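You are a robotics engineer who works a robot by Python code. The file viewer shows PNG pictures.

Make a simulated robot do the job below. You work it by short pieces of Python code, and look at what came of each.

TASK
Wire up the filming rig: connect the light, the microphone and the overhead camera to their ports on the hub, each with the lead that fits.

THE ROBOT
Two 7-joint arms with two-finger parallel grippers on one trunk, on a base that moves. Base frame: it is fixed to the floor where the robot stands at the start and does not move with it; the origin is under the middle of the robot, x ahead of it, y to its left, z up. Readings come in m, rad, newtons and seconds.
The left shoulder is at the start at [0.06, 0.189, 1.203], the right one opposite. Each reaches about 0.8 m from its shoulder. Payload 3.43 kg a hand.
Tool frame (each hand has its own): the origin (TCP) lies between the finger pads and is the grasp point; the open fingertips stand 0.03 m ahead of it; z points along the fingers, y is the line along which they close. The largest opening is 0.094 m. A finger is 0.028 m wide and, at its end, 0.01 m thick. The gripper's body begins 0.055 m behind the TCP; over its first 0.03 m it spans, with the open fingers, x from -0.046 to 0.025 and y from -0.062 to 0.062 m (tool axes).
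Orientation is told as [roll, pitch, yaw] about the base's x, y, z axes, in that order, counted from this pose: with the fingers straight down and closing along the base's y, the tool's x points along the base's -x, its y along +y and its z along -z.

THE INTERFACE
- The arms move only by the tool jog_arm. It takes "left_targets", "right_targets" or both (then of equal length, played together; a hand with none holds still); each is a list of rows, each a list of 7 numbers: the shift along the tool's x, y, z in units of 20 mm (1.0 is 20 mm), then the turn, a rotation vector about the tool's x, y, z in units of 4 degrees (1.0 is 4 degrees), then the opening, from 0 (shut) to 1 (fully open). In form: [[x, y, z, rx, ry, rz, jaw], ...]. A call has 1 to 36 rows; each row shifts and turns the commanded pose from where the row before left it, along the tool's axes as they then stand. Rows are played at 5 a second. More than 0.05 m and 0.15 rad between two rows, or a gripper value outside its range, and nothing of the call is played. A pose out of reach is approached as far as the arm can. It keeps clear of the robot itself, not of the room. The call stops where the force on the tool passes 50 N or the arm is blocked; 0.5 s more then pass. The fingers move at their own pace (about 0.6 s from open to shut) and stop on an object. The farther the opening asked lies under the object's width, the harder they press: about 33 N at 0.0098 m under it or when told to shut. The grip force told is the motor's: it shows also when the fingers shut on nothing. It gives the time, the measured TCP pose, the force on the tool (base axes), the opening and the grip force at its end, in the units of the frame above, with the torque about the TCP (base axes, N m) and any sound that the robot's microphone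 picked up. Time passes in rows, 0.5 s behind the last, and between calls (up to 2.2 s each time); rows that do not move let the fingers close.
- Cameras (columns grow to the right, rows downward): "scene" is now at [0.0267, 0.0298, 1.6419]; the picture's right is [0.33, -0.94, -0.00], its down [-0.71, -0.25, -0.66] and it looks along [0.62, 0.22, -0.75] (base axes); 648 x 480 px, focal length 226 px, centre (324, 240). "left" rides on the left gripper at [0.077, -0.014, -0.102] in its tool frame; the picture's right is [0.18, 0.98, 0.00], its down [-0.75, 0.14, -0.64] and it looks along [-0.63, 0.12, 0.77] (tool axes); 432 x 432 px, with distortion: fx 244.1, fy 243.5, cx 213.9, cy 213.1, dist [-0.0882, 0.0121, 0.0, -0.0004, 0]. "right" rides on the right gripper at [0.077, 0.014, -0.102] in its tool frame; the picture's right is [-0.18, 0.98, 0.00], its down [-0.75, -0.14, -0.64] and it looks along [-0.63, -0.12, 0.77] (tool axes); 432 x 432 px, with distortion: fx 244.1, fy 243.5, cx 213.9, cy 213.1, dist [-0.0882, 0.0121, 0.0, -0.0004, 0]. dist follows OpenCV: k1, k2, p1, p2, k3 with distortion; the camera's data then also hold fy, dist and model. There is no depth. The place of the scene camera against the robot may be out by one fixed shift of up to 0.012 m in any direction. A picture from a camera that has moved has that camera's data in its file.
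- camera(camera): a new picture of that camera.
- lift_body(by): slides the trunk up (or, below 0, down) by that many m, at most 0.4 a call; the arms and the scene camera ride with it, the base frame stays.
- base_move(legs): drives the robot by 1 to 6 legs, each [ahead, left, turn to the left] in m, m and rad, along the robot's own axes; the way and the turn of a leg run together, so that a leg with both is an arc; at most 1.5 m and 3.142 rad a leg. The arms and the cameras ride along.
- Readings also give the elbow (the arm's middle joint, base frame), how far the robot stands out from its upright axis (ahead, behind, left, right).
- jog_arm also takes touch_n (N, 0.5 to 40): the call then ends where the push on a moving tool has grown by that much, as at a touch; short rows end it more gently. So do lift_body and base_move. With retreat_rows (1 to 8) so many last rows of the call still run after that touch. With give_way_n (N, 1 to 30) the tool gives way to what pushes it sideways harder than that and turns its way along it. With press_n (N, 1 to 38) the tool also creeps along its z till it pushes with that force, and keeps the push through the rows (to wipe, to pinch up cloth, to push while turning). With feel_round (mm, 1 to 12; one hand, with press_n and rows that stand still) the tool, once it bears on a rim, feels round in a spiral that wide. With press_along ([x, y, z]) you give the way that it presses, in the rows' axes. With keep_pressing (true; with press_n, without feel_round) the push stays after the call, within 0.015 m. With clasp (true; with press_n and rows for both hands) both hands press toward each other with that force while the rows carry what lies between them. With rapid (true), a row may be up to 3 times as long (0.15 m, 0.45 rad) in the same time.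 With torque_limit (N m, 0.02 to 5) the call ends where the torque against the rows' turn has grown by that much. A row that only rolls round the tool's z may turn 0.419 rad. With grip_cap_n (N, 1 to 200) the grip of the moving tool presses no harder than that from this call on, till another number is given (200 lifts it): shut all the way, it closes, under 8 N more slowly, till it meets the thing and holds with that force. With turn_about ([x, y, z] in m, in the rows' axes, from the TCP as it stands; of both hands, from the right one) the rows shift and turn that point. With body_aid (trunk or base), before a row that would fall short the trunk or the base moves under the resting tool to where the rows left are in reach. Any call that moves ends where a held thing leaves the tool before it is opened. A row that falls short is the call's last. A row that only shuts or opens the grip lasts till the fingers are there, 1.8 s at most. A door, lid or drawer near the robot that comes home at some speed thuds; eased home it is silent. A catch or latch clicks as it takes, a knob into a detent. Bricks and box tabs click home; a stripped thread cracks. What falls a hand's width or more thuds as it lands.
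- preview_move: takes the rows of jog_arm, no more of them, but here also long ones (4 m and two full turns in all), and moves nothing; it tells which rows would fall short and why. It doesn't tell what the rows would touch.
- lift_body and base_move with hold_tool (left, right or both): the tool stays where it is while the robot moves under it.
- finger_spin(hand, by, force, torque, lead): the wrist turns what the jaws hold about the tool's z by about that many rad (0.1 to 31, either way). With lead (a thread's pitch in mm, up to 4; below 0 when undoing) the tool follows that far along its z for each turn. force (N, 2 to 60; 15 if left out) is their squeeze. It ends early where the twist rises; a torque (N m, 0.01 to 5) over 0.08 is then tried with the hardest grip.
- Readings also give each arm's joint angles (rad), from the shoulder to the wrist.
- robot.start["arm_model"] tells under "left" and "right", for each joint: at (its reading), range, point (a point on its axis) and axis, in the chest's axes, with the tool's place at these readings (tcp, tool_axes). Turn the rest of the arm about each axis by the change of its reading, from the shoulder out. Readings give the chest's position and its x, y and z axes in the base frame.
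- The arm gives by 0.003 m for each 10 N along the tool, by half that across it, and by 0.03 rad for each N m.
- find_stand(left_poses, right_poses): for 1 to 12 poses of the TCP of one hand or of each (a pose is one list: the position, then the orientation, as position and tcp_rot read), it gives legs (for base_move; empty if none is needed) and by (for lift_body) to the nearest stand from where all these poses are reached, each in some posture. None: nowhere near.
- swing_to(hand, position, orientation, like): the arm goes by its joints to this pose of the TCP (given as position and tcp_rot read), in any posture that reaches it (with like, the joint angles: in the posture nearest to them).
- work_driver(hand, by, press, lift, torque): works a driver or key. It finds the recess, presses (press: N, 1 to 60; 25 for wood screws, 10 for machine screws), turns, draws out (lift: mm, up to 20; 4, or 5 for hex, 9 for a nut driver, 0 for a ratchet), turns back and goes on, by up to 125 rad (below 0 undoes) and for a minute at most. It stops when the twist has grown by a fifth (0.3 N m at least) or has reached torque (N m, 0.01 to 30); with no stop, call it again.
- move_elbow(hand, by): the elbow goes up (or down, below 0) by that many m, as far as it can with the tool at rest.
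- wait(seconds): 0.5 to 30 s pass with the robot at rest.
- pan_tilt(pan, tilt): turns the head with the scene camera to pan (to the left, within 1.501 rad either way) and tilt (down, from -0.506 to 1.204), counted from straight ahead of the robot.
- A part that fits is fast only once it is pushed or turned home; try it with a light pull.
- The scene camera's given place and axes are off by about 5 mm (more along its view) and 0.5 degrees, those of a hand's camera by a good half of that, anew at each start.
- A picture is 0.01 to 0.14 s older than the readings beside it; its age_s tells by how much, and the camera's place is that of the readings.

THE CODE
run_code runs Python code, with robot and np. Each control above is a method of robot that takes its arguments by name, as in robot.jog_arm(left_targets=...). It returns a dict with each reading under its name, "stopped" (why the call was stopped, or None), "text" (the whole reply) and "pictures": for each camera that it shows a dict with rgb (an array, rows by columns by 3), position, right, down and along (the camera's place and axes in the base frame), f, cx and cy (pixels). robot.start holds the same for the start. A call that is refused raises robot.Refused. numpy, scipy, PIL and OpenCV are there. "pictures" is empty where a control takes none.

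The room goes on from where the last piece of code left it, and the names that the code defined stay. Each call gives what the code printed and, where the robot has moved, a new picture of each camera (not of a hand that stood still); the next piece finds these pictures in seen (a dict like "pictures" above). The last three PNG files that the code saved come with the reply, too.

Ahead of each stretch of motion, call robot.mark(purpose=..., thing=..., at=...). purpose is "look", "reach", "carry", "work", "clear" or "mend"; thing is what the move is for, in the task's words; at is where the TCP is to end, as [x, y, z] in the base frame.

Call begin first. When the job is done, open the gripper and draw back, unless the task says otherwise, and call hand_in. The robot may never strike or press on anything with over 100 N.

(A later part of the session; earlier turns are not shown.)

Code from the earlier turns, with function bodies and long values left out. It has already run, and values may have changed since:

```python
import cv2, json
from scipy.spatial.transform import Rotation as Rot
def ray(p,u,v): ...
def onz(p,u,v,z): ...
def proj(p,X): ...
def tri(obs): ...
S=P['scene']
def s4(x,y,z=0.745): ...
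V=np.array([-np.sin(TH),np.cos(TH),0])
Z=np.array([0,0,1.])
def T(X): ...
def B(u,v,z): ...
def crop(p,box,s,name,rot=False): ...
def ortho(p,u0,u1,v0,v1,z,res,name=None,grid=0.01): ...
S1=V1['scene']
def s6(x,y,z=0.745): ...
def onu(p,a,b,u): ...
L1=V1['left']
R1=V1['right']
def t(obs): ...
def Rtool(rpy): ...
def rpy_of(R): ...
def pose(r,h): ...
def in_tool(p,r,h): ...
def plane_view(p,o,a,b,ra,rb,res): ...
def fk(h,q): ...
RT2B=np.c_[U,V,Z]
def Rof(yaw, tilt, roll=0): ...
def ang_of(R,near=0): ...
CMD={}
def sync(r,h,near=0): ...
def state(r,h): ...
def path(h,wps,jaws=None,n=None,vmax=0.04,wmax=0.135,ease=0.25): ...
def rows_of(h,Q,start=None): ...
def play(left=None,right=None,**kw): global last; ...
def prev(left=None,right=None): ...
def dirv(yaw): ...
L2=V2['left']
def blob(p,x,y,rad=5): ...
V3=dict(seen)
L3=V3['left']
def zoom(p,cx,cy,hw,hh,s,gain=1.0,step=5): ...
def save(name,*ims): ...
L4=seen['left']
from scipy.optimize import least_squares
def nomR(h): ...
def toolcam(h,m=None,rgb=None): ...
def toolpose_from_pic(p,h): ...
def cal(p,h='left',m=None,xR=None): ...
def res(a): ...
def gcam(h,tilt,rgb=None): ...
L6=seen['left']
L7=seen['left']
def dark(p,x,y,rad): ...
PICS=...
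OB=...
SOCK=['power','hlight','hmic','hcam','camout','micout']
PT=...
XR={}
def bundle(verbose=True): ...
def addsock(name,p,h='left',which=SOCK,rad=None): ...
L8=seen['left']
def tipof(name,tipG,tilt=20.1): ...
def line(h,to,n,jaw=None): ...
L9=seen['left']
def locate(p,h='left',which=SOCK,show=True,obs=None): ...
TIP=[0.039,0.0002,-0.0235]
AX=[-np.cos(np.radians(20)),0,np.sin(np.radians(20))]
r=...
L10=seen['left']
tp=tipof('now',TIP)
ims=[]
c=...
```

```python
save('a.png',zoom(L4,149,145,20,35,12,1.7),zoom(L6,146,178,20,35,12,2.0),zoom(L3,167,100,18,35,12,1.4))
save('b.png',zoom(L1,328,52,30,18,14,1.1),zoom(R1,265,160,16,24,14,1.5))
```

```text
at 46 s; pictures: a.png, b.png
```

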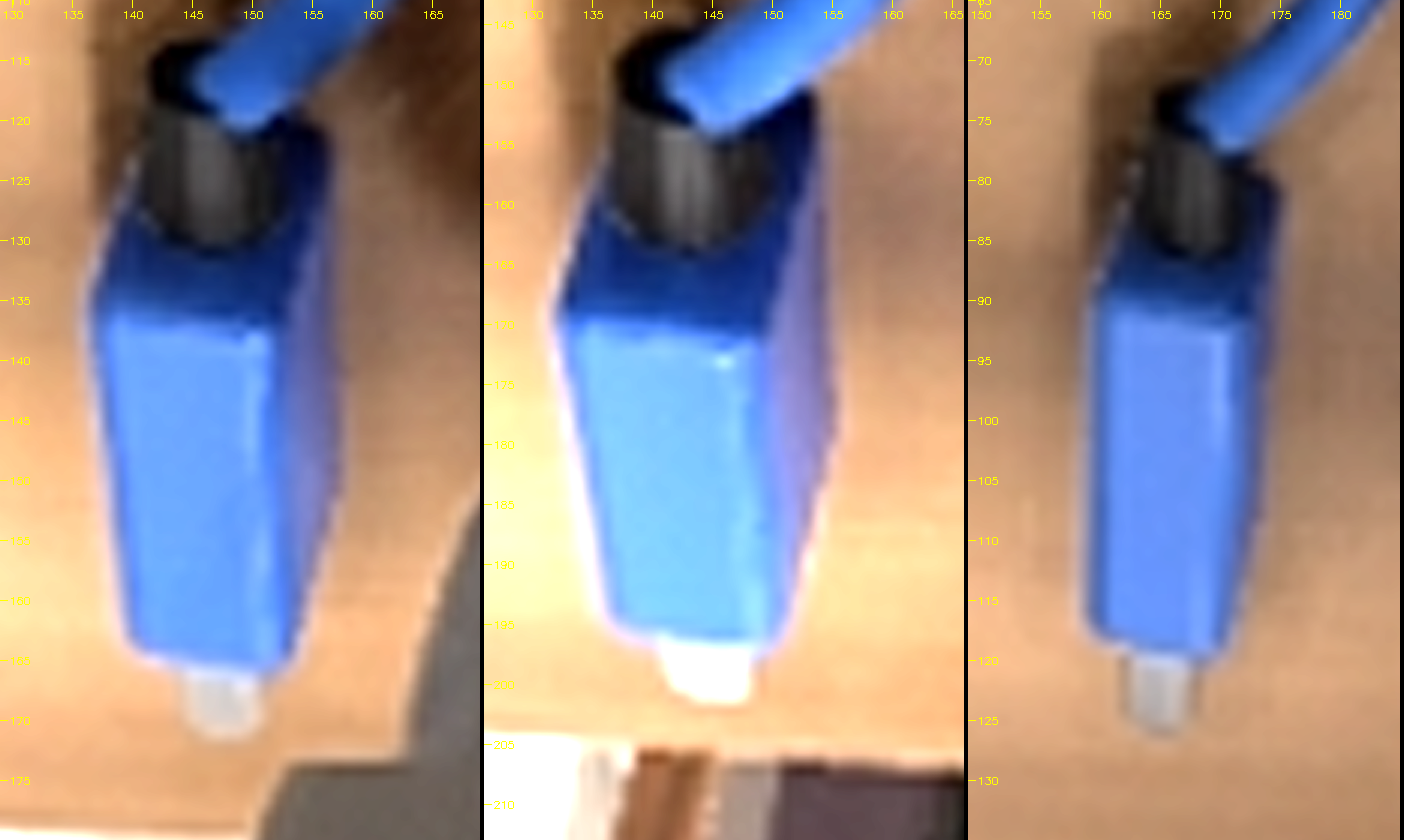

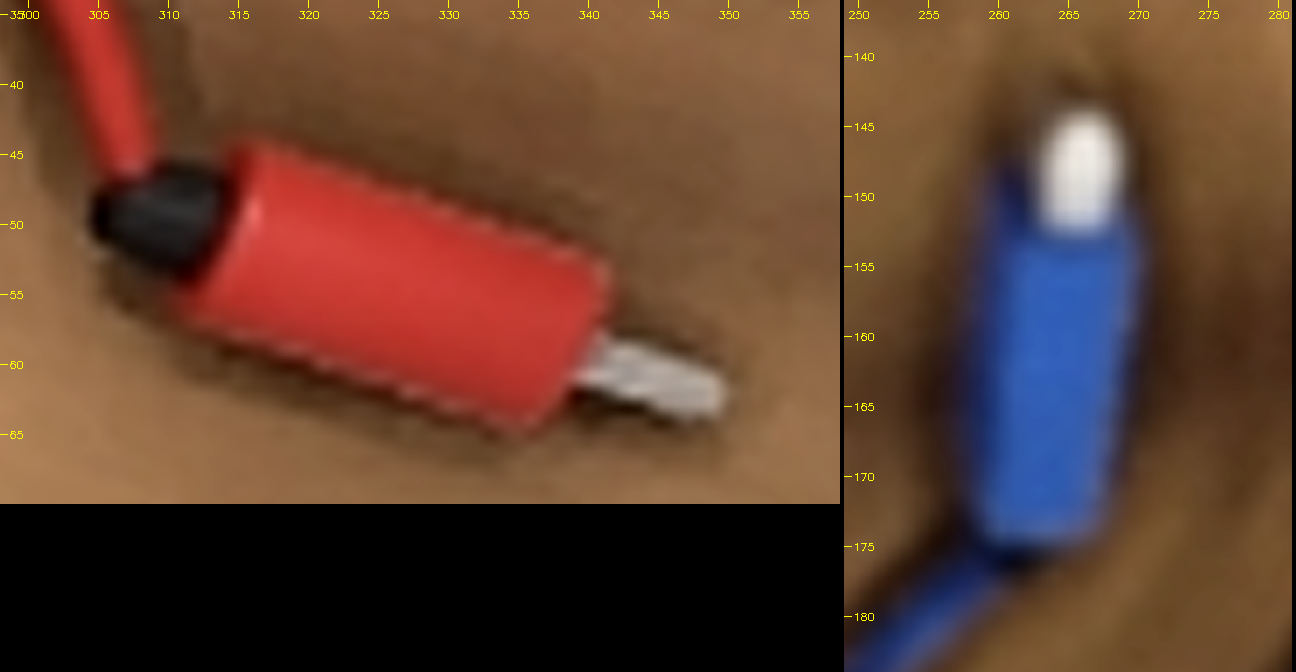

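```python
save('a.png',zoom(L8,148,148,28,22,12,1.8),zoom(L2,160,178,20,16,16,1.8))
save('b.png',zoom(L8,318,178,25,20,12,1.8),zoom(L7,334,183,22,18,12,1.8))
c8=cal(L8,xR=XR['L8']); c7=cal(L7,xR=XR['L7'])
print(onu(c7,60,145.5,0.6745), onu(c8,100,150,0.675))
save('c.png',plane_view(c8,B(0.675,0.16,0.82),-V,-Z,(-0.05,0.06),(-0.045,0.06),0.00015))
```

```text
[0.6745 0.0376 0.7851] [0.675  0.1443 0.7823]
at 46 s; pictures: a.png, b.png, c.png
```

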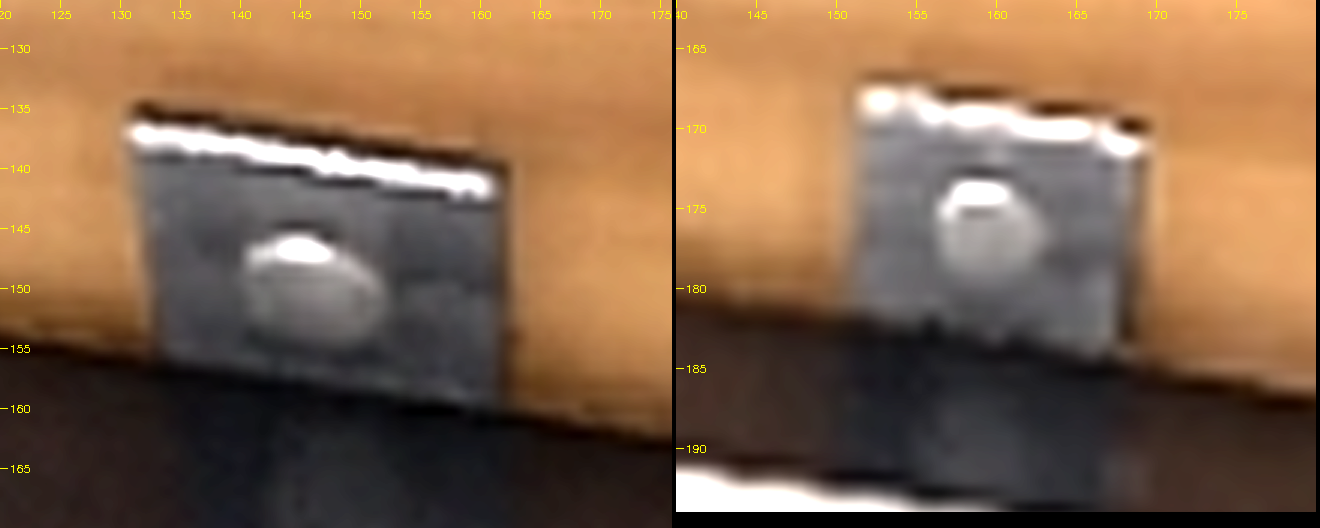

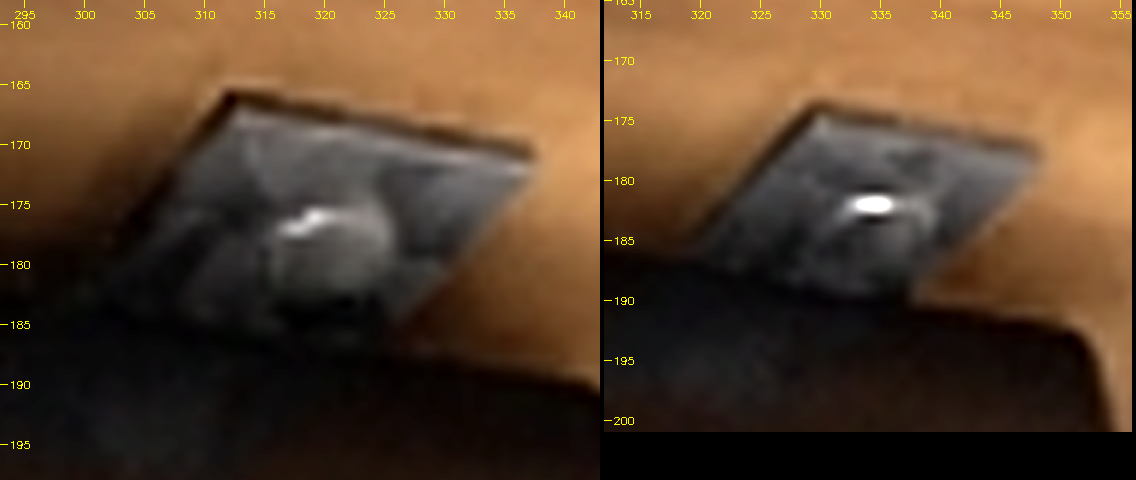

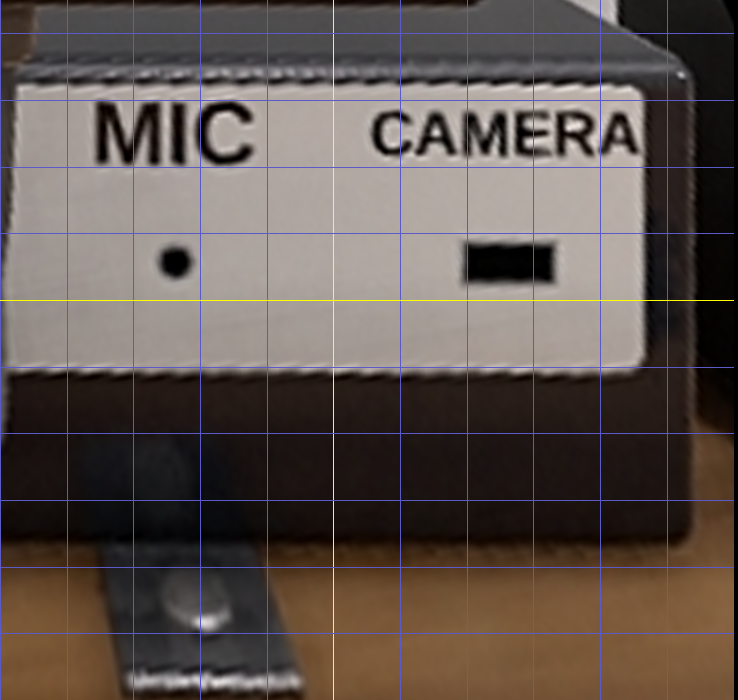

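```python
OB+= [('L8','t1',131,134.3),('L2','t1',151.8,166.4),('L8','t2',162.5,139.3),('L2','t2',169.7,169.3),('L8','t3',312,165.4),('L7','t3',329.5,173.3),('L8','t4',337.6,170),('L7','t4',348.5,177)]
PT.update(t1=[0.65,0.17,0.78],t2=[0.65,0.195,0.78],t3=[0.65,0.315,0.78],t4=[0.65,0.34,0.78])
s=bundle()
```

```text
cost 19.157052421713946 n 53 max 1.25438497790477 
mount {'left': array([ 0.0005,  0.001 ,  0.0016, -0.002 ,  0.0001, -0.0003]), 'right': array([ 0.0002,  0.0011,  0.0001, -0.0006,  0.0005, -0.0045])} finger [0.0138 0.0297 0.001 ] plane [0.6751 0.0038 0.8256]
power [0.6756 0.3283 0.8256]
hlight [0.6753 0.2336 0.8256]
hmic [0.6751 0.1837 0.8257]
hcam [0.6749 0.1338 0.8256]
camout [0.6745 0.0344 0.8256]
micout [ 0.6741 -0.0754  0.8256]
fL [0.535  0.256  0.7952]
fF [0.5997 0.1659 0.7938]
fR [0.5287 0.0815 0.795 ]
fc [0.4459 0.0703 0.7941]
bf [ 0.3813 -0.0727  0.7957]
br [ 0.4088 -0.0767  0.7973]
t1 [0.6521 0.1725 0.7825]
t2 [0.6515 0.1961 0.7833]
t3 [0.6535 0.3163 0.7819]
t4 [0.6543 0.3404 0.7809]
L0 [ 0.5149 -0.218   0.9638] [ 0.0001 -0.      0.0001] [-47.0391  -0.0378  -0.0127]
L1 [0.5075 0.2349 0.9645] [-0.0003 -0.0001  0.0002] [ 0.744  -0.1553 -0.0139]
L2 [0.5606 0.2347 0.9643] [-0.0004  0.0009  0.0002] [ 0.7562 -0.066   0.0527]
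L7 [0.5868 0.184  0.8861] [0.0008 0.0003 0.0001] [ 0.195  19.7303  0.1085]
R1 [ 0.3283 -0.1235  0.9474] [-0.      0.0002 -0.    ] [ 0.8274 -0.148  -0.141 ]
L3 [ 0.4128 -0.0773  0.8916] [-0.0004  0.0002  0.0003] [172.0584  20.0755  -0.1225]
L4 [ 0.4078 -0.08    0.837 ] [ 0.0006  0.0005 -0.0005] [171.0275  20.2429  -0.0531]
L5 [ 0.4121 -0.0773  0.8119] [-0.0003 -0.0006  0.0002] [171.0079  20.148   -0.0988]
L8 [0.6251 0.2335 0.8508] [-0.0001 -0.0014 -0.0006] [-0.5801 20.7142 -0.0473]
at 46 s; pictures: none, as the robot has not moved
```

```python
TIP=[0.0381,0.0002,-0.022]
def tip_target(tip,TIPG,yaw=-0.2,tilt=20.1,roll=0,t0=20.1):
    R=Rof(yaw,tilt,roll); return np.r_[np.array(tip)-T(R@(Rof(0,t0).T@RT2B@np.array(TIPG))),yaw,tilt,roll]
def look(h='left'): return robot.camera(camera=h)['pictures'][h]
robot.mark(purpose="mend",thing="line the blue plug up with the hub's LIGHT port",at=list(B(0.635,0.2335,0.8476)))
CMD['left']=locate(look(),which=['power','hmic','hcam'])
CMD['left'][0]+=0.002   # the push still stands in the command
tg=tip_target(PT['hlight']-[0.002,0,0],TIP)
Q=np.array([[tg[0],*CMD['left'][1:],0],[*tg,0]])
r=play(Q)
now=locate(look(),which=['power','hmic','hcam']); print('tip err',tipof('now',TIP)-PT['hlight'])
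```

```text
obs [('power', np.float64(326.13), np.float64(220.43)), ('hmic', np.float64(133.58), np.float64(193.59)), ('hcam', np.float64(59.93), np.float64(183.54))] cost 0.9 
pose [0.6373 0.2326 0.8508] [ 0.3067 19.5205  0.8078]
left cmd [ 0.6352  0.2335  0.8476 -0.2    20.1     0.    ] 
   meas [ 0.6368  0.2322  0.8477 -0.1062 20.2265 -0.5914] open 0.009 grip 32.8 F [-3.8528  1.0611  0.8   ] q [0.087, 1.337, -0.155, 1.539, 0.599, 0.082, -0.688]
t 46.4 stopped None
["left joints allow a turn about the tool's z of: [2.618, -3.665]"]
obs [('power', np.float64(330.12), np.float64(225.42)), ('hmic', np.float64(136.35), np.float64(195.25)), ('hcam', np.float64(63.59), np.float64(184.0))] cost 2.6 
pose [0.6371 0.2313 0.8481] [-0.0752 20.4239 -0.6415]
tip err [ 0.     -0.0024  0.0007]
at 46 s; pictures: scene
```

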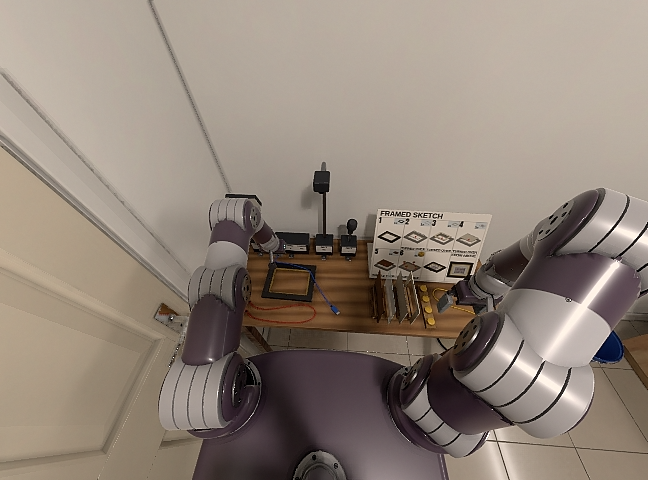

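```python
def nudge(h,d,n=1,**kw):
    d=np.array(list(d)+[0]*(6-len(d)),float); return play(**{h:line(h,CMD[h]+d,n)},**kw)
r=nudge('left',[-0.002,0.0018,-0.0004,0,-0.2,0.5])
now=locate(look(),which=['power','hmic','hcam']); print('tip err',tipof('now',TIP)-PT['hlight'])
```

```text
left cmd [ 0.6332  0.2353  0.8472 -0.2    19.9     0.5   ] 
   meas [ 0.6369  0.2336  0.8479 -0.5837 20.1694 -0.6454] open 0.009 grip 33.0 F [-0.7799 -0.0422 -0.6   ] q [0.091, 1.333, -0.154, 1.538, 0.609, 0.089, -0.71]
t 46.8 stopped None
["left joints allow a turn about the tool's z of: [2.618, -3.665]"]
obs [('power', np.float64(329.2), np.float64(224.79)), ('hmic', np.float64(134.54), np.float64(195.32)), ('hcam', np.float64(62.17), np.float64(184.44))] cost 1.6 
pose [0.6371 0.233  0.8482] [-0.5946 20.2402 -0.6567]
tip err [-0.     -0.0011  0.0007]
at 47 s; pictures: scene
```

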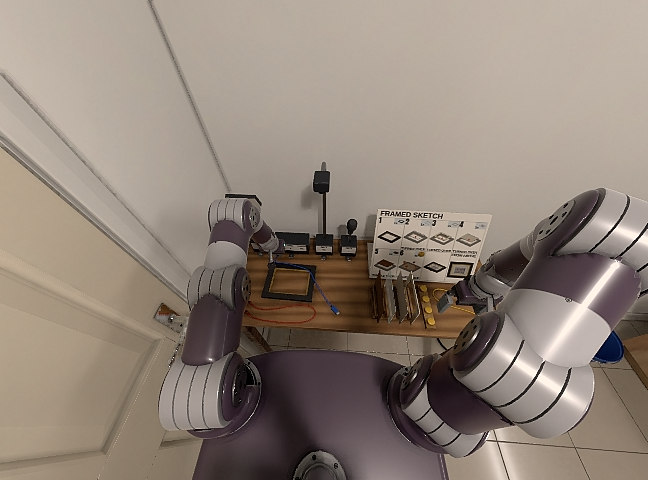

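```python
robot.mark(purpose="work",thing="the blue plug into the hub's LIGHT port",at=list(B(0.6465,0.2336,0.8476)))
r=nudge('left',[0,0.0009,-0.0008,0.2,0,0])
now=locate(look(),which=['power','hmic','hcam']); print('tip err',tipof('now',TIP)-PT['hlight'])
r=play(line('left',CMD['left'],2),press_n=18,feel_round=7,press_along=AX)
now=locate(look(),which=['power','hmic','hcam']); print('tip err',tipof('now',TIP)-PT['hlight'])
```

```text
left cmd [ 0.6332  0.2362  0.8464  0.     19.9     0.5   ] 
   meas [ 0.6352  0.2343  0.8474 -0.2557 20.1686 -0.3765] open 0.009 grip 32.9 F [-0.1258  0.4292  0.1   ] q [0.091, 1.34, -0.161, 1.543, 0.559, 0.08, -0.654]
t 47.5 stopped None
["left joints allow a turn about the tool's z of: [2.618, -3.665]"]
obs [('power', np.float64(325.81), np.float64(226.36)), ('hmic', np.float64(131.14), np.float64(197.57)), ('hcam', np.float64(58.33), np.float64(186.83))] cost 1.4 
pose [0.636  0.2346 0.8468] [-0.2256 20.1995 -0.3099]
tip err [-0.0011  0.0009 -0.0007]
left cmd [ 0.6332  0.2362  0.8464  0.     19.9     0.5   ] 
   meas [ 0.6372  0.2297  0.8467 -0.3108 19.8248 -0.3773] open 0.009 grip 32.9 F [-9.6783  0.4256  2.9   ] q [0.079, 1.339, -0.143, 1.513, 0.431, 0.096, -0.517]
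t 64.4 stopped None
["left joints allow a turn about the tool's z of: [2.618, -3.491]", 'the left tool went since the first touch: [0.0044, -0.0042, -0.0001]']
obs [('power', np.float64(334.17), np.float64(227.3)), ('hmic', np.float64(140.09), np.float64(198.33)), ('hcam', np.float64(66.94), np.float64(187.47))] cost 2.9 
pose [0.6372 0.2284 0.8467] [-0.3069 19.9508 -0.3974]
tip err [-0.     -0.0054 -0.001 ]
at 64 s; pictures: scene, left
```

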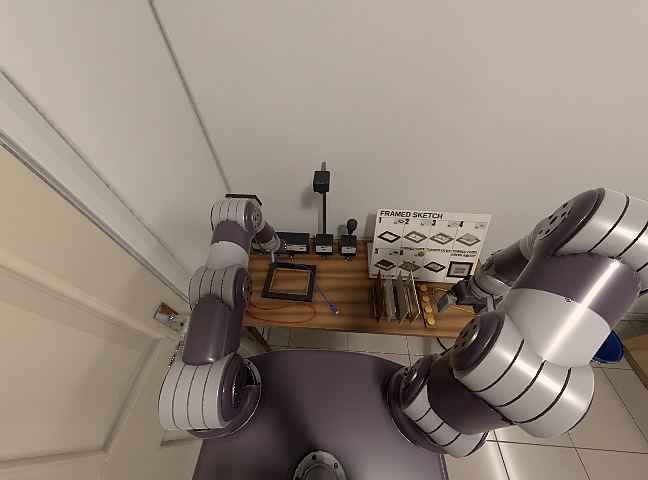

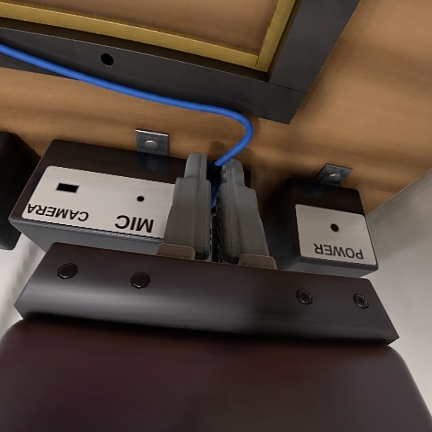

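```python
Rn=look('right'); Sn=look('scene')
save('a.png',zoom(Rn,70,158,28,26,16,1.1),zoom(Sn,334,308,14,16,20,1.6))
save('b.png',zoom(L1,345,12,32,14,14,1.1),zoom(L2,360,4,25,10,14,1.1))
save('c.png',ortho(Rn,0.34,0.46,-0.68,-0.56,0.788,0.00015))
```

```text
at 64 s; pictures: a.png, b.png, c.png
```

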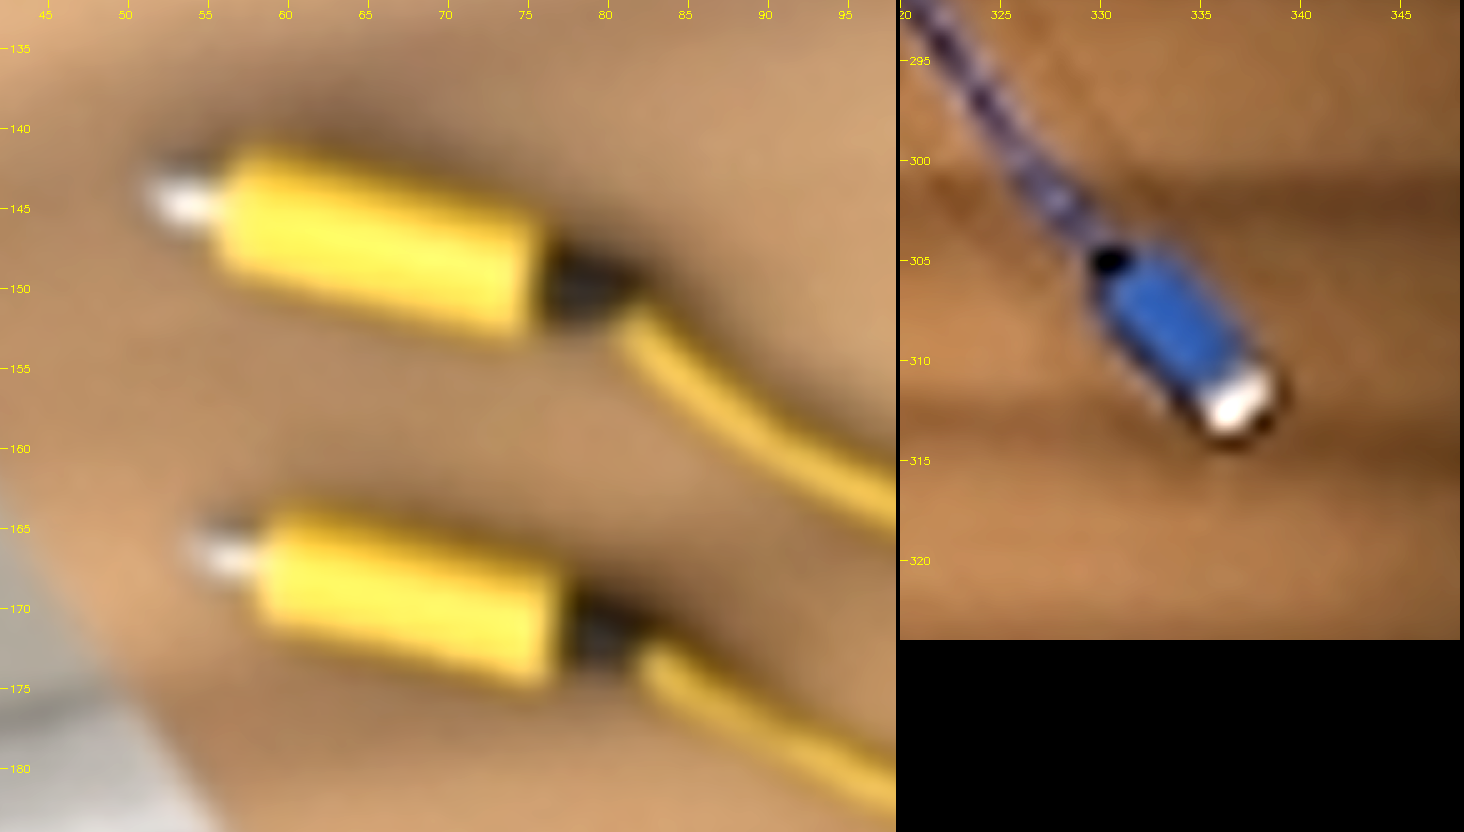

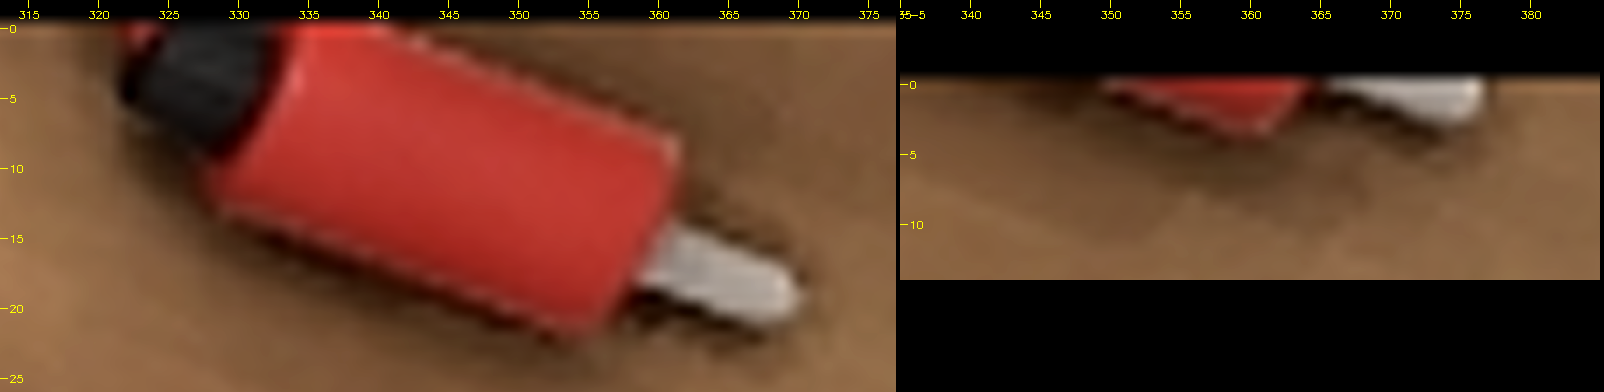

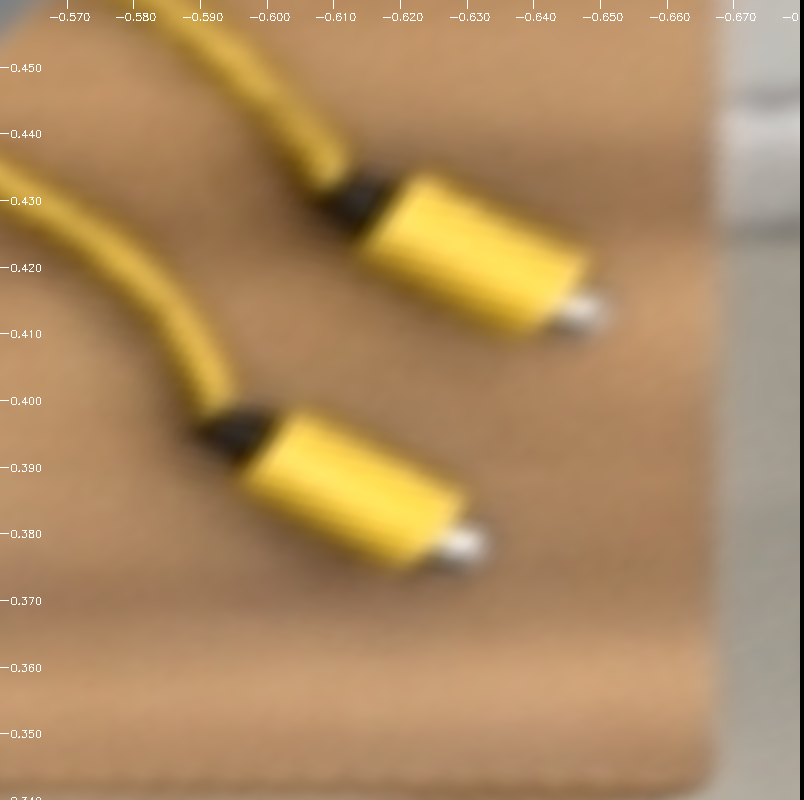

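```python
ZT=0.782
print('plug2',T(onz(Sn,331,305.5,0.79)),T(onz(Sn,336,311,0.79)))
CMD['left']=np.array([0.640,0.2284,0.8467,-0.3,19.95,-0.3])
Q=path('left',[[0.605,0.215,0.86,-3,20,0],[0.54,0.06,0.885,-35,20,0],[0.497,-0.065,0.85,-60,20,0],[0.497,-0.07,0.826,-60,20,0]],vmax=0.035)
tx=robot.preview_move(left_targets=rows_of('left',Q))['text'];print(len(Q),tx)
if 'short' not in tx:
    robot.mark(purpose="mend",thing="lay the blue camera lead's plug flat on the table",at=list(B(0.497,-0.07,0.814)))
    r=play(Q)
```

```text
plug2 [ 0.4257 -0.0008  0.79  ] [ 0.4049 -0.021   0.79  ]
14 every row is in reach
left cmd [  0.497  -0.07    0.826 -60.     20.      0.   ] 
   meas [  0.4986  -0.0696   0.8251 -60.2357  20.3402   0.2686] open 0.009 grip 32.8 F [-0.4188  0.1569 -0.4   ] q [-0.525, 0.812, 0.974, 0.948, 1.073, 0.199, -1.576]
t 67.5 stopped None
["left joints allow a turn about the tool's z of: [2.094, -5.585]"]
at 68 s; pictures: scene, left
```

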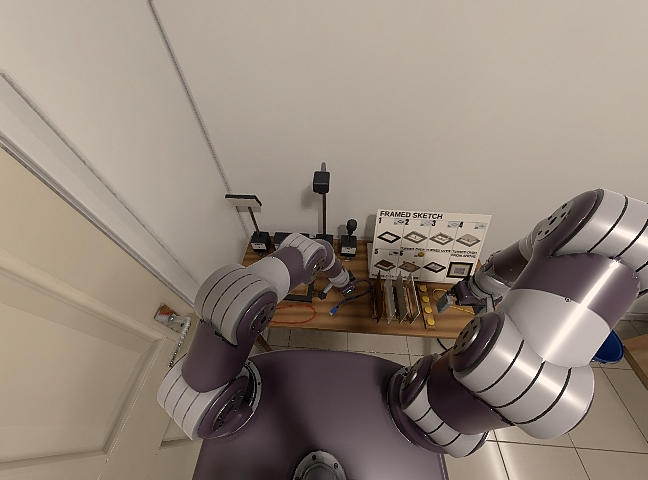

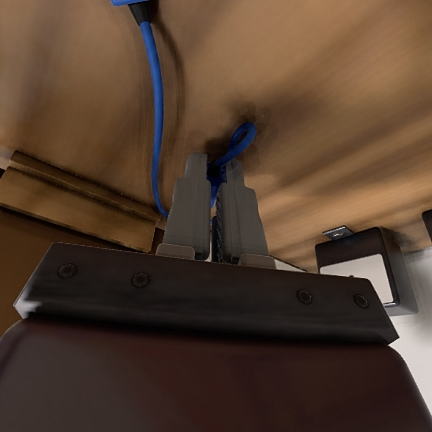

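```python
L11=seen['left']; S11=seen['scene']
save('a.png',zoom(L11,200,150,110,150,3.5,1.8,20),zoom(S11,355,295,35,35,10,1.8,10))
save('b.png',ortho(cal(L11),0.38,0.62,-0.25,0.02,0.785,0.0003,grid=0.02),ortho(S11,0.38,0.62,-0.2,0.02,0.785,0.0003,grid=0.02))
```

```text
at 68 s; pictures: a.png, b.png
```

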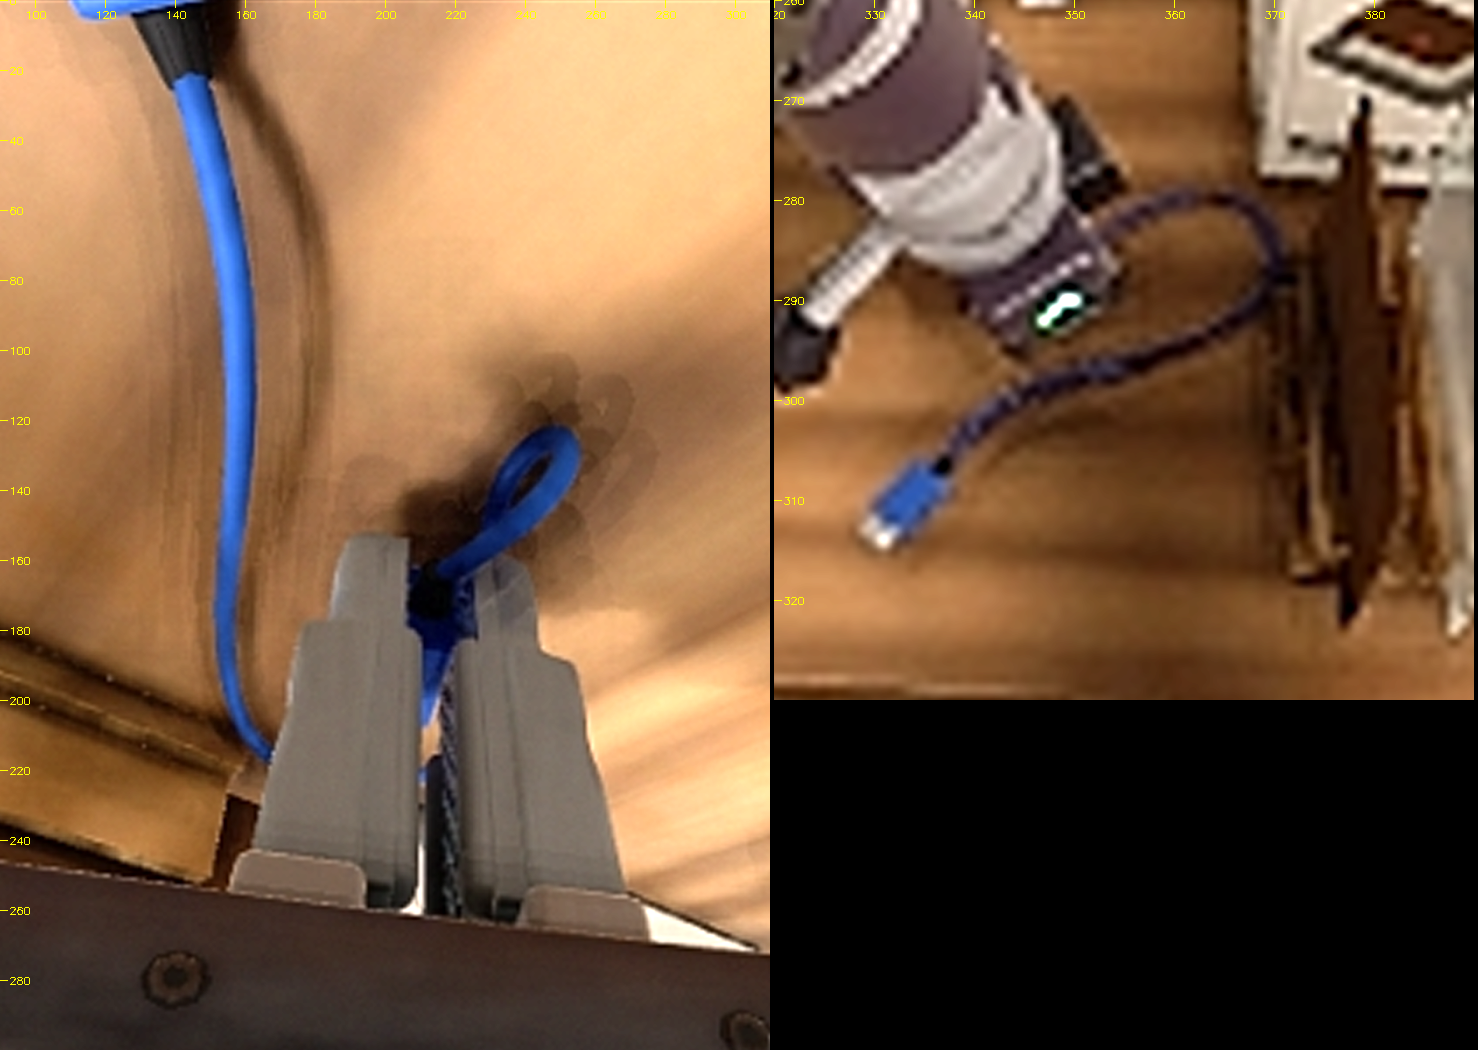

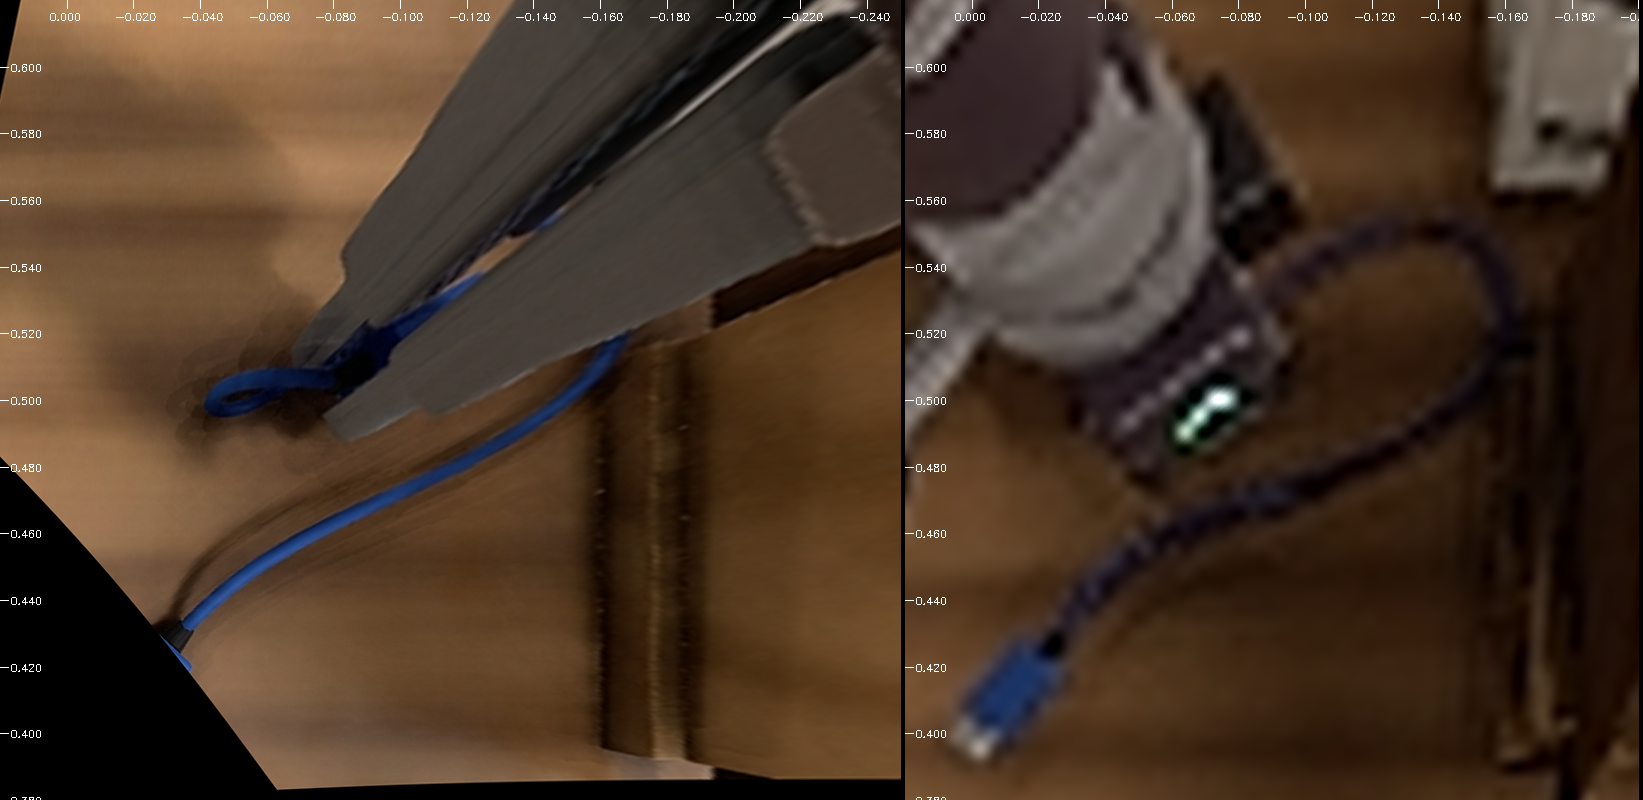

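```python
Q=path('left',[[0.475,-0.075,0.885,-100,20,0],[0.425,-0.094,0.87,-165,20,0],[0.42,-0.096,0.824,-175,20,0]],vmax=0.035)
tx=robot.preview_move(left_targets=rows_of('left',Q))['text'];print(len(Q),tx)
if 'short' not in tx:
    robot.mark(purpose="mend",thing="lay the blue camera lead's plug flat on the table",at=list(B(0.42,-0.096,0.814)))
    r=play(Q)
```

```text
19 every row is in reach
left cmd [   0.42    -0.096    0.824 -175.      20.       0.   ] 
   meas [   0.4211   -0.0944    0.8226 -174.7346   19.8245    0.2156] open 0.009 grip 33.0 F [-0.5498  0.4447 -0.1   ] q [-0.642, 1.07, 0.695, 0.785, 0.3, 0.873, -2.646]
t 71.7 stopped None
["left joints allow a turn about the tool's z of: [0.349, -5.585]"]
at 72 s; pictures: scene, left
```

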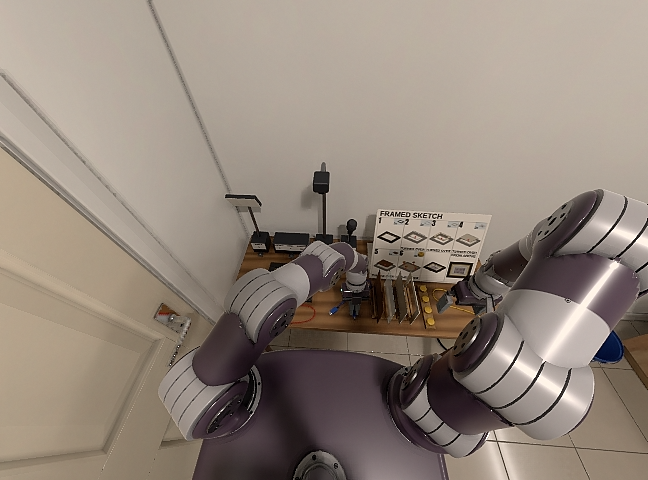

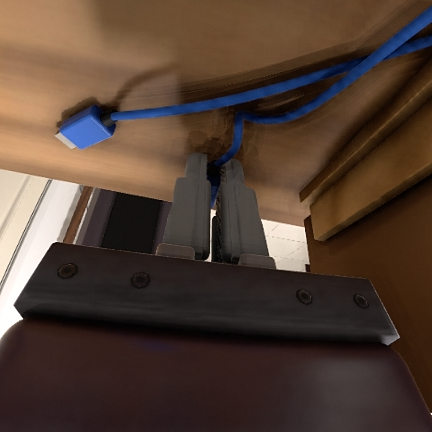

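```python
L12=seen['left']; print(T(toolpose_from_pic(L12,'left')[0]))
p=CMD['left'].copy()
Q=np.array([[*(p+[0,0,dz,0,0,0]),j] for dz,j in ((-0.005,0),(-0.008,0),(-0.009,0),(-0.009,0.2),(-0.009,0.4))])
r=play(Q)
```

```text
[ 0.4213 -0.0938  0.8221]
left cmd [   0.42    -0.096    0.815 -175.      20.       0.   ] 
   meas [   0.4199   -0.095     0.8151 -175.2317   19.8817    0.1078] open 0.0378 grip 0.1 F [ 0.2775 -0.1517  0.6   ] q [-0.646, 1.107, 0.681, 0.763, 0.297, 0.878, -2.648]
t 73.2 stopped None
["left joints allow a turn about the tool's z of: [0.349, -5.585]"]
at 74 s; pictures: scene, left
```

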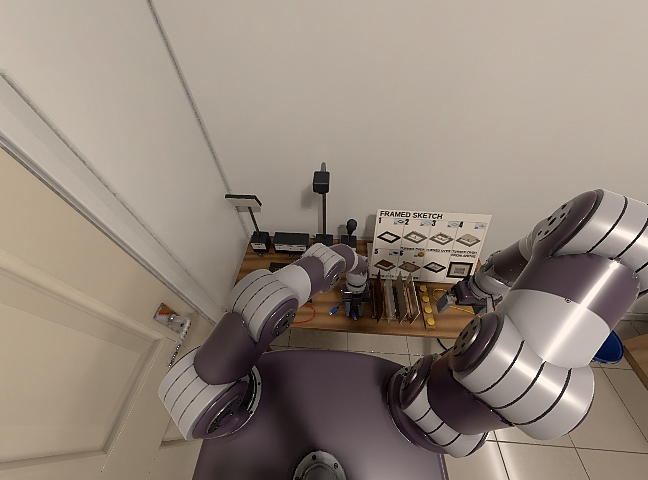

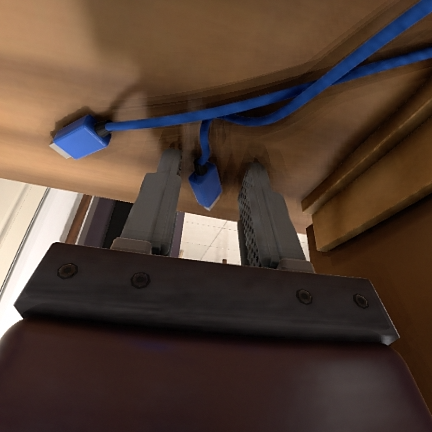

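```python
L13=seen['left']; L13b=look()
save('a.png',zoom(L13,205,170,40,55,8,2.0,10),zoom(L13b,205,170,40,55,8,2.0,10))
save('b.png',zoom(L13b,85,135,45,35,10,1.6,10))
```

```text
at 74 s; pictures: a.png, b.png
```

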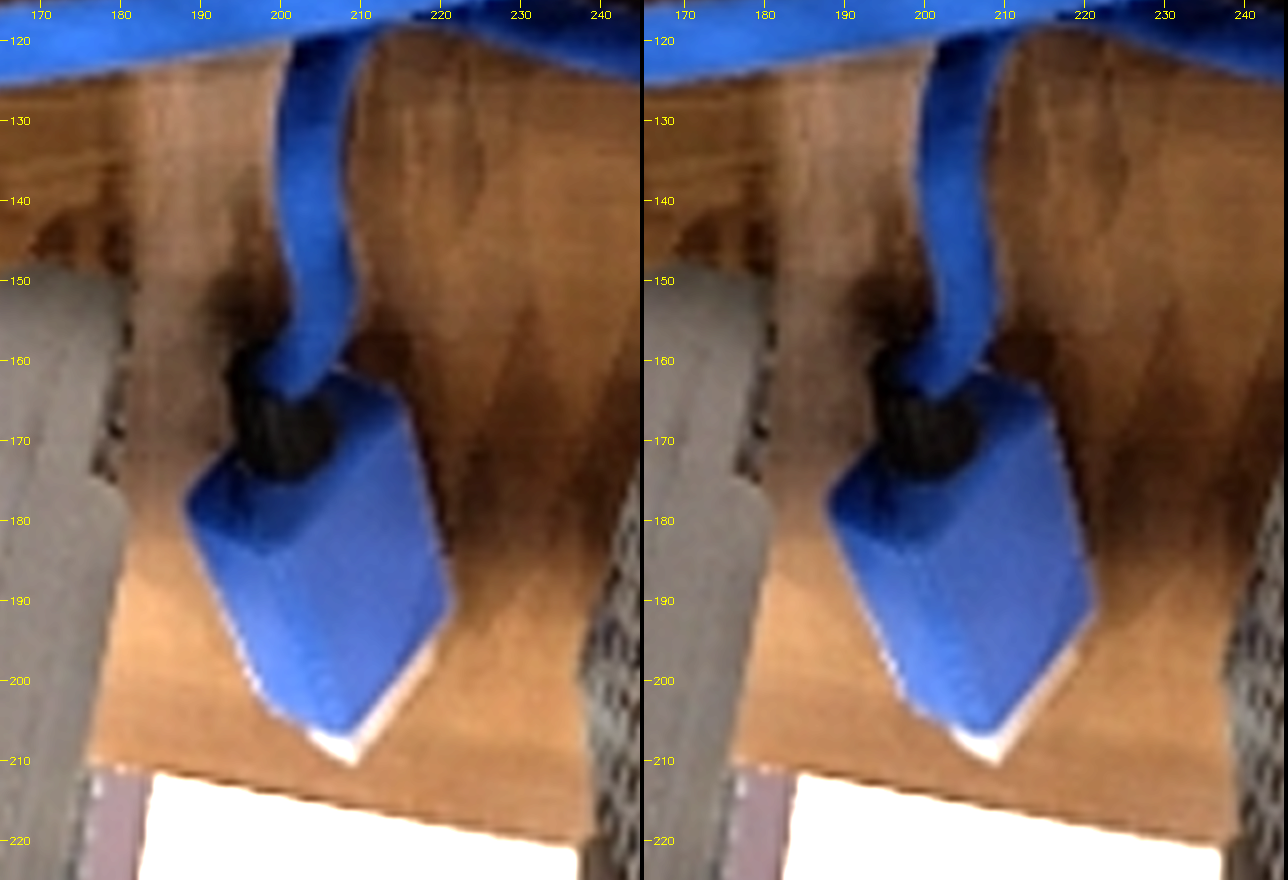

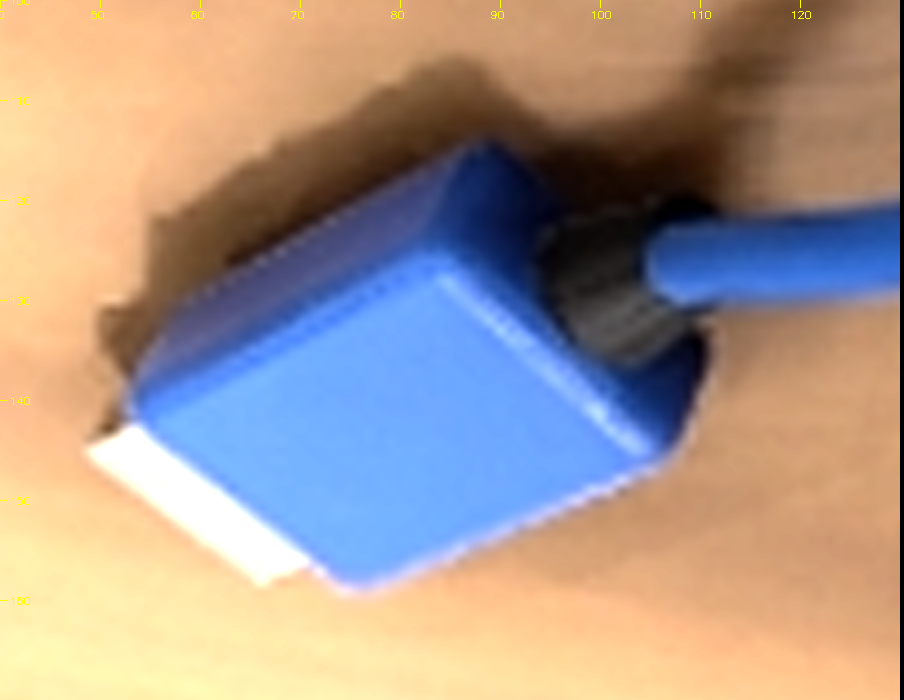

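```python
def both(wl,wr,jl=None,jr=None,**kw):
    QL=path('left',wl,jaws=jl,**kw); QR=path('right',wr,jaws=jr,**kw); n=max(len(QL),len(QR))
    return path('left',wl,jaws=jl,n=n,**kw),path('right',wr,jaws=jr,n=n,**kw)
def ok(QL=None,QR=None):
    kw={}
    if QL is not None: kw['left_targets']=rows_of('left',QL)
    if QR is not None: kw['right_targets']=rows_of('right',QR)
    tx=robot.preview_move(**kw)['text']; print(len(QL if QL is not None else QR),tx); return 'short' not in tx
for z in (0.0,0.75,0.9): print('cabinet',T(onz(S,533,172,z)),T(onz(S,492,225,z)),'bucket',T(onz(S1,540,332,0.25)))
CMD['right']=np.array([0.3595,-0.379,1.02,-0.1,0,-0.1])
QL,QR=both([[0.421,-0.094,0.88,-175,20,0],[0.43,-0.0,0.99,-150,20,0],[0.44,0.10,1.03,-118,20,0]],[[0.375,-0.33,1.02,-50,8,0],[0.392,-0.205,1.01,-118,20,0]],jl=[0.4,0.38,0.36],jr=[0.7,0.36])
if ok(QL,QR):
    robot.mark(purpose="reach",thing="the yellow lead for the light",at=list(B(0.392,-0.603,0.815)))
    r=play(QL,QR)
```

```text
cabinet [ 1.0867 -3.6583  0.    ] [ 0.6929 -2.2943  0.    ] bucket [ 0.508  -1.2447  0.25  ]
cabinet [ 0.6086 -1.9869  0.75  ] [ 0.3947 -1.246   0.75  ] bucket [ 0.508  -1.2447  0.25  ]
cabinet [ 0.5129 -1.6526  0.9   ] [ 0.335  -1.0363  0.9   ] bucket [ 0.508  -1.2447  0.25  ]
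19 every row is in reach
left cmd [   0.44    0.1     1.03 -118.     20.      0.  ] 
   meas [   0.4393    0.1016    1.0287 -118.0473   19.9968    0.4307] open 0.0347 grip 0.0 F [ 0.0473 -0.6386 -0.2   ] q [-0.082, 0.173, 0.822, 1.546, 0.459, 0.794, -2.347]
right cmd [   0.392   -0.205    1.01  -118.      20.       0.   ] 
   meas [   0.3912   -0.2064    1.0106 -118.0516   19.8243   -0.0539] open 0.0337 grip 0.0 F [ 0.4343  0.2671 -0.2   ] q [-0.124, -0.037, 1.068, 1.599, -0.41, 0.764, 2.529]
t 78.4 stopped None
["left joints allow a turn about the tool's z of: [0.698, -5.411]", "right joints allow a turn about the tool's z of: [0.524, -5.585]"]
at 78 s; pictures: scene, right, left
```

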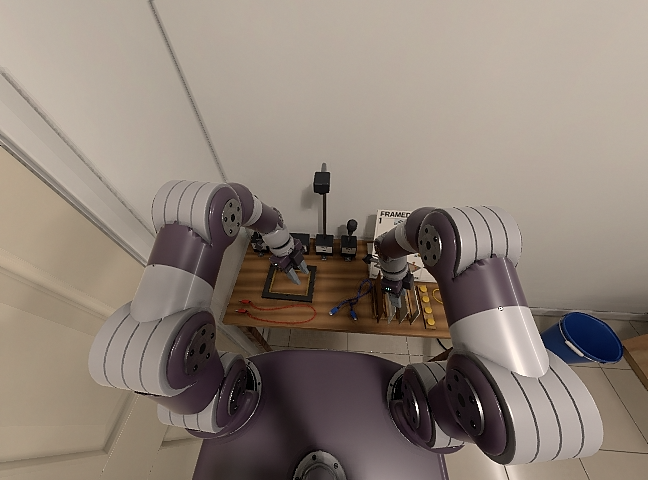

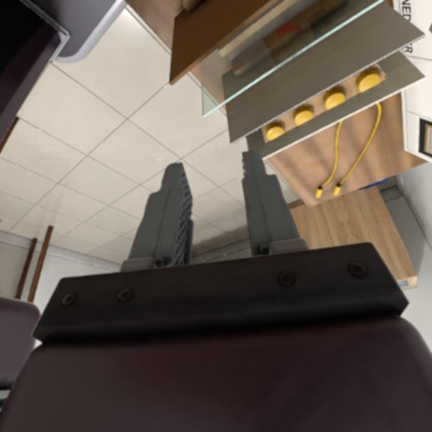

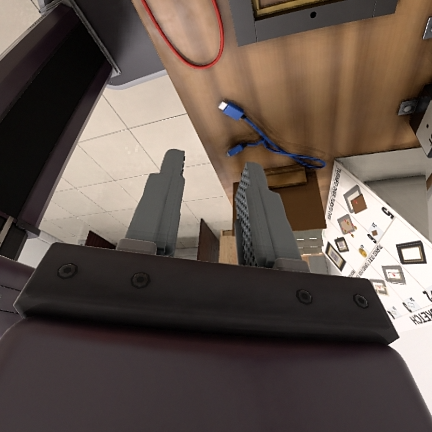

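```python
R14=seen['right']; L14=seen['left']
a=t([(R14,204,115),(V3['right'],335,88)]); b=t([(R14,170,83),(V3['right'],367,83)]); c_=t([(R14,231,141),(V3['right'],304,93)]); print(a,b,c_)
if max(a[0][2],b[0][2],c_[0][2])<0.95:
    r=robot.base_move(legs=[[-0.003,-0.40,0]]); last=r
    print(r['stopped'],T(np.r_[r['robot x, y, heading'][:2],0]),r['robot x, y, heading'][2])
    for h in ('left','right'): CMD[h]=state(r,h); print(h,CMD[h])
```

```text
(array([ 0.3564, -0.2543,  0.8607]), array([0.002, 0.002])) (array([ 0.3553, -0.2124,  0.8509]), array([0.0072, 0.0072])) (array([ 0.3578, -0.292 ,  0.8712]), array([0.0031, 0.0031]))
None [ 0.0569 -0.3897  0.    ] 0.829
left [   0.4415   -0.2912    1.0283 -118.2555   20.1689    0.484 ]
right [   0.3908   -0.5982    1.0105 -118.2041   19.8816    0.    ]
at 81 s; pictures: scene, right, left
```

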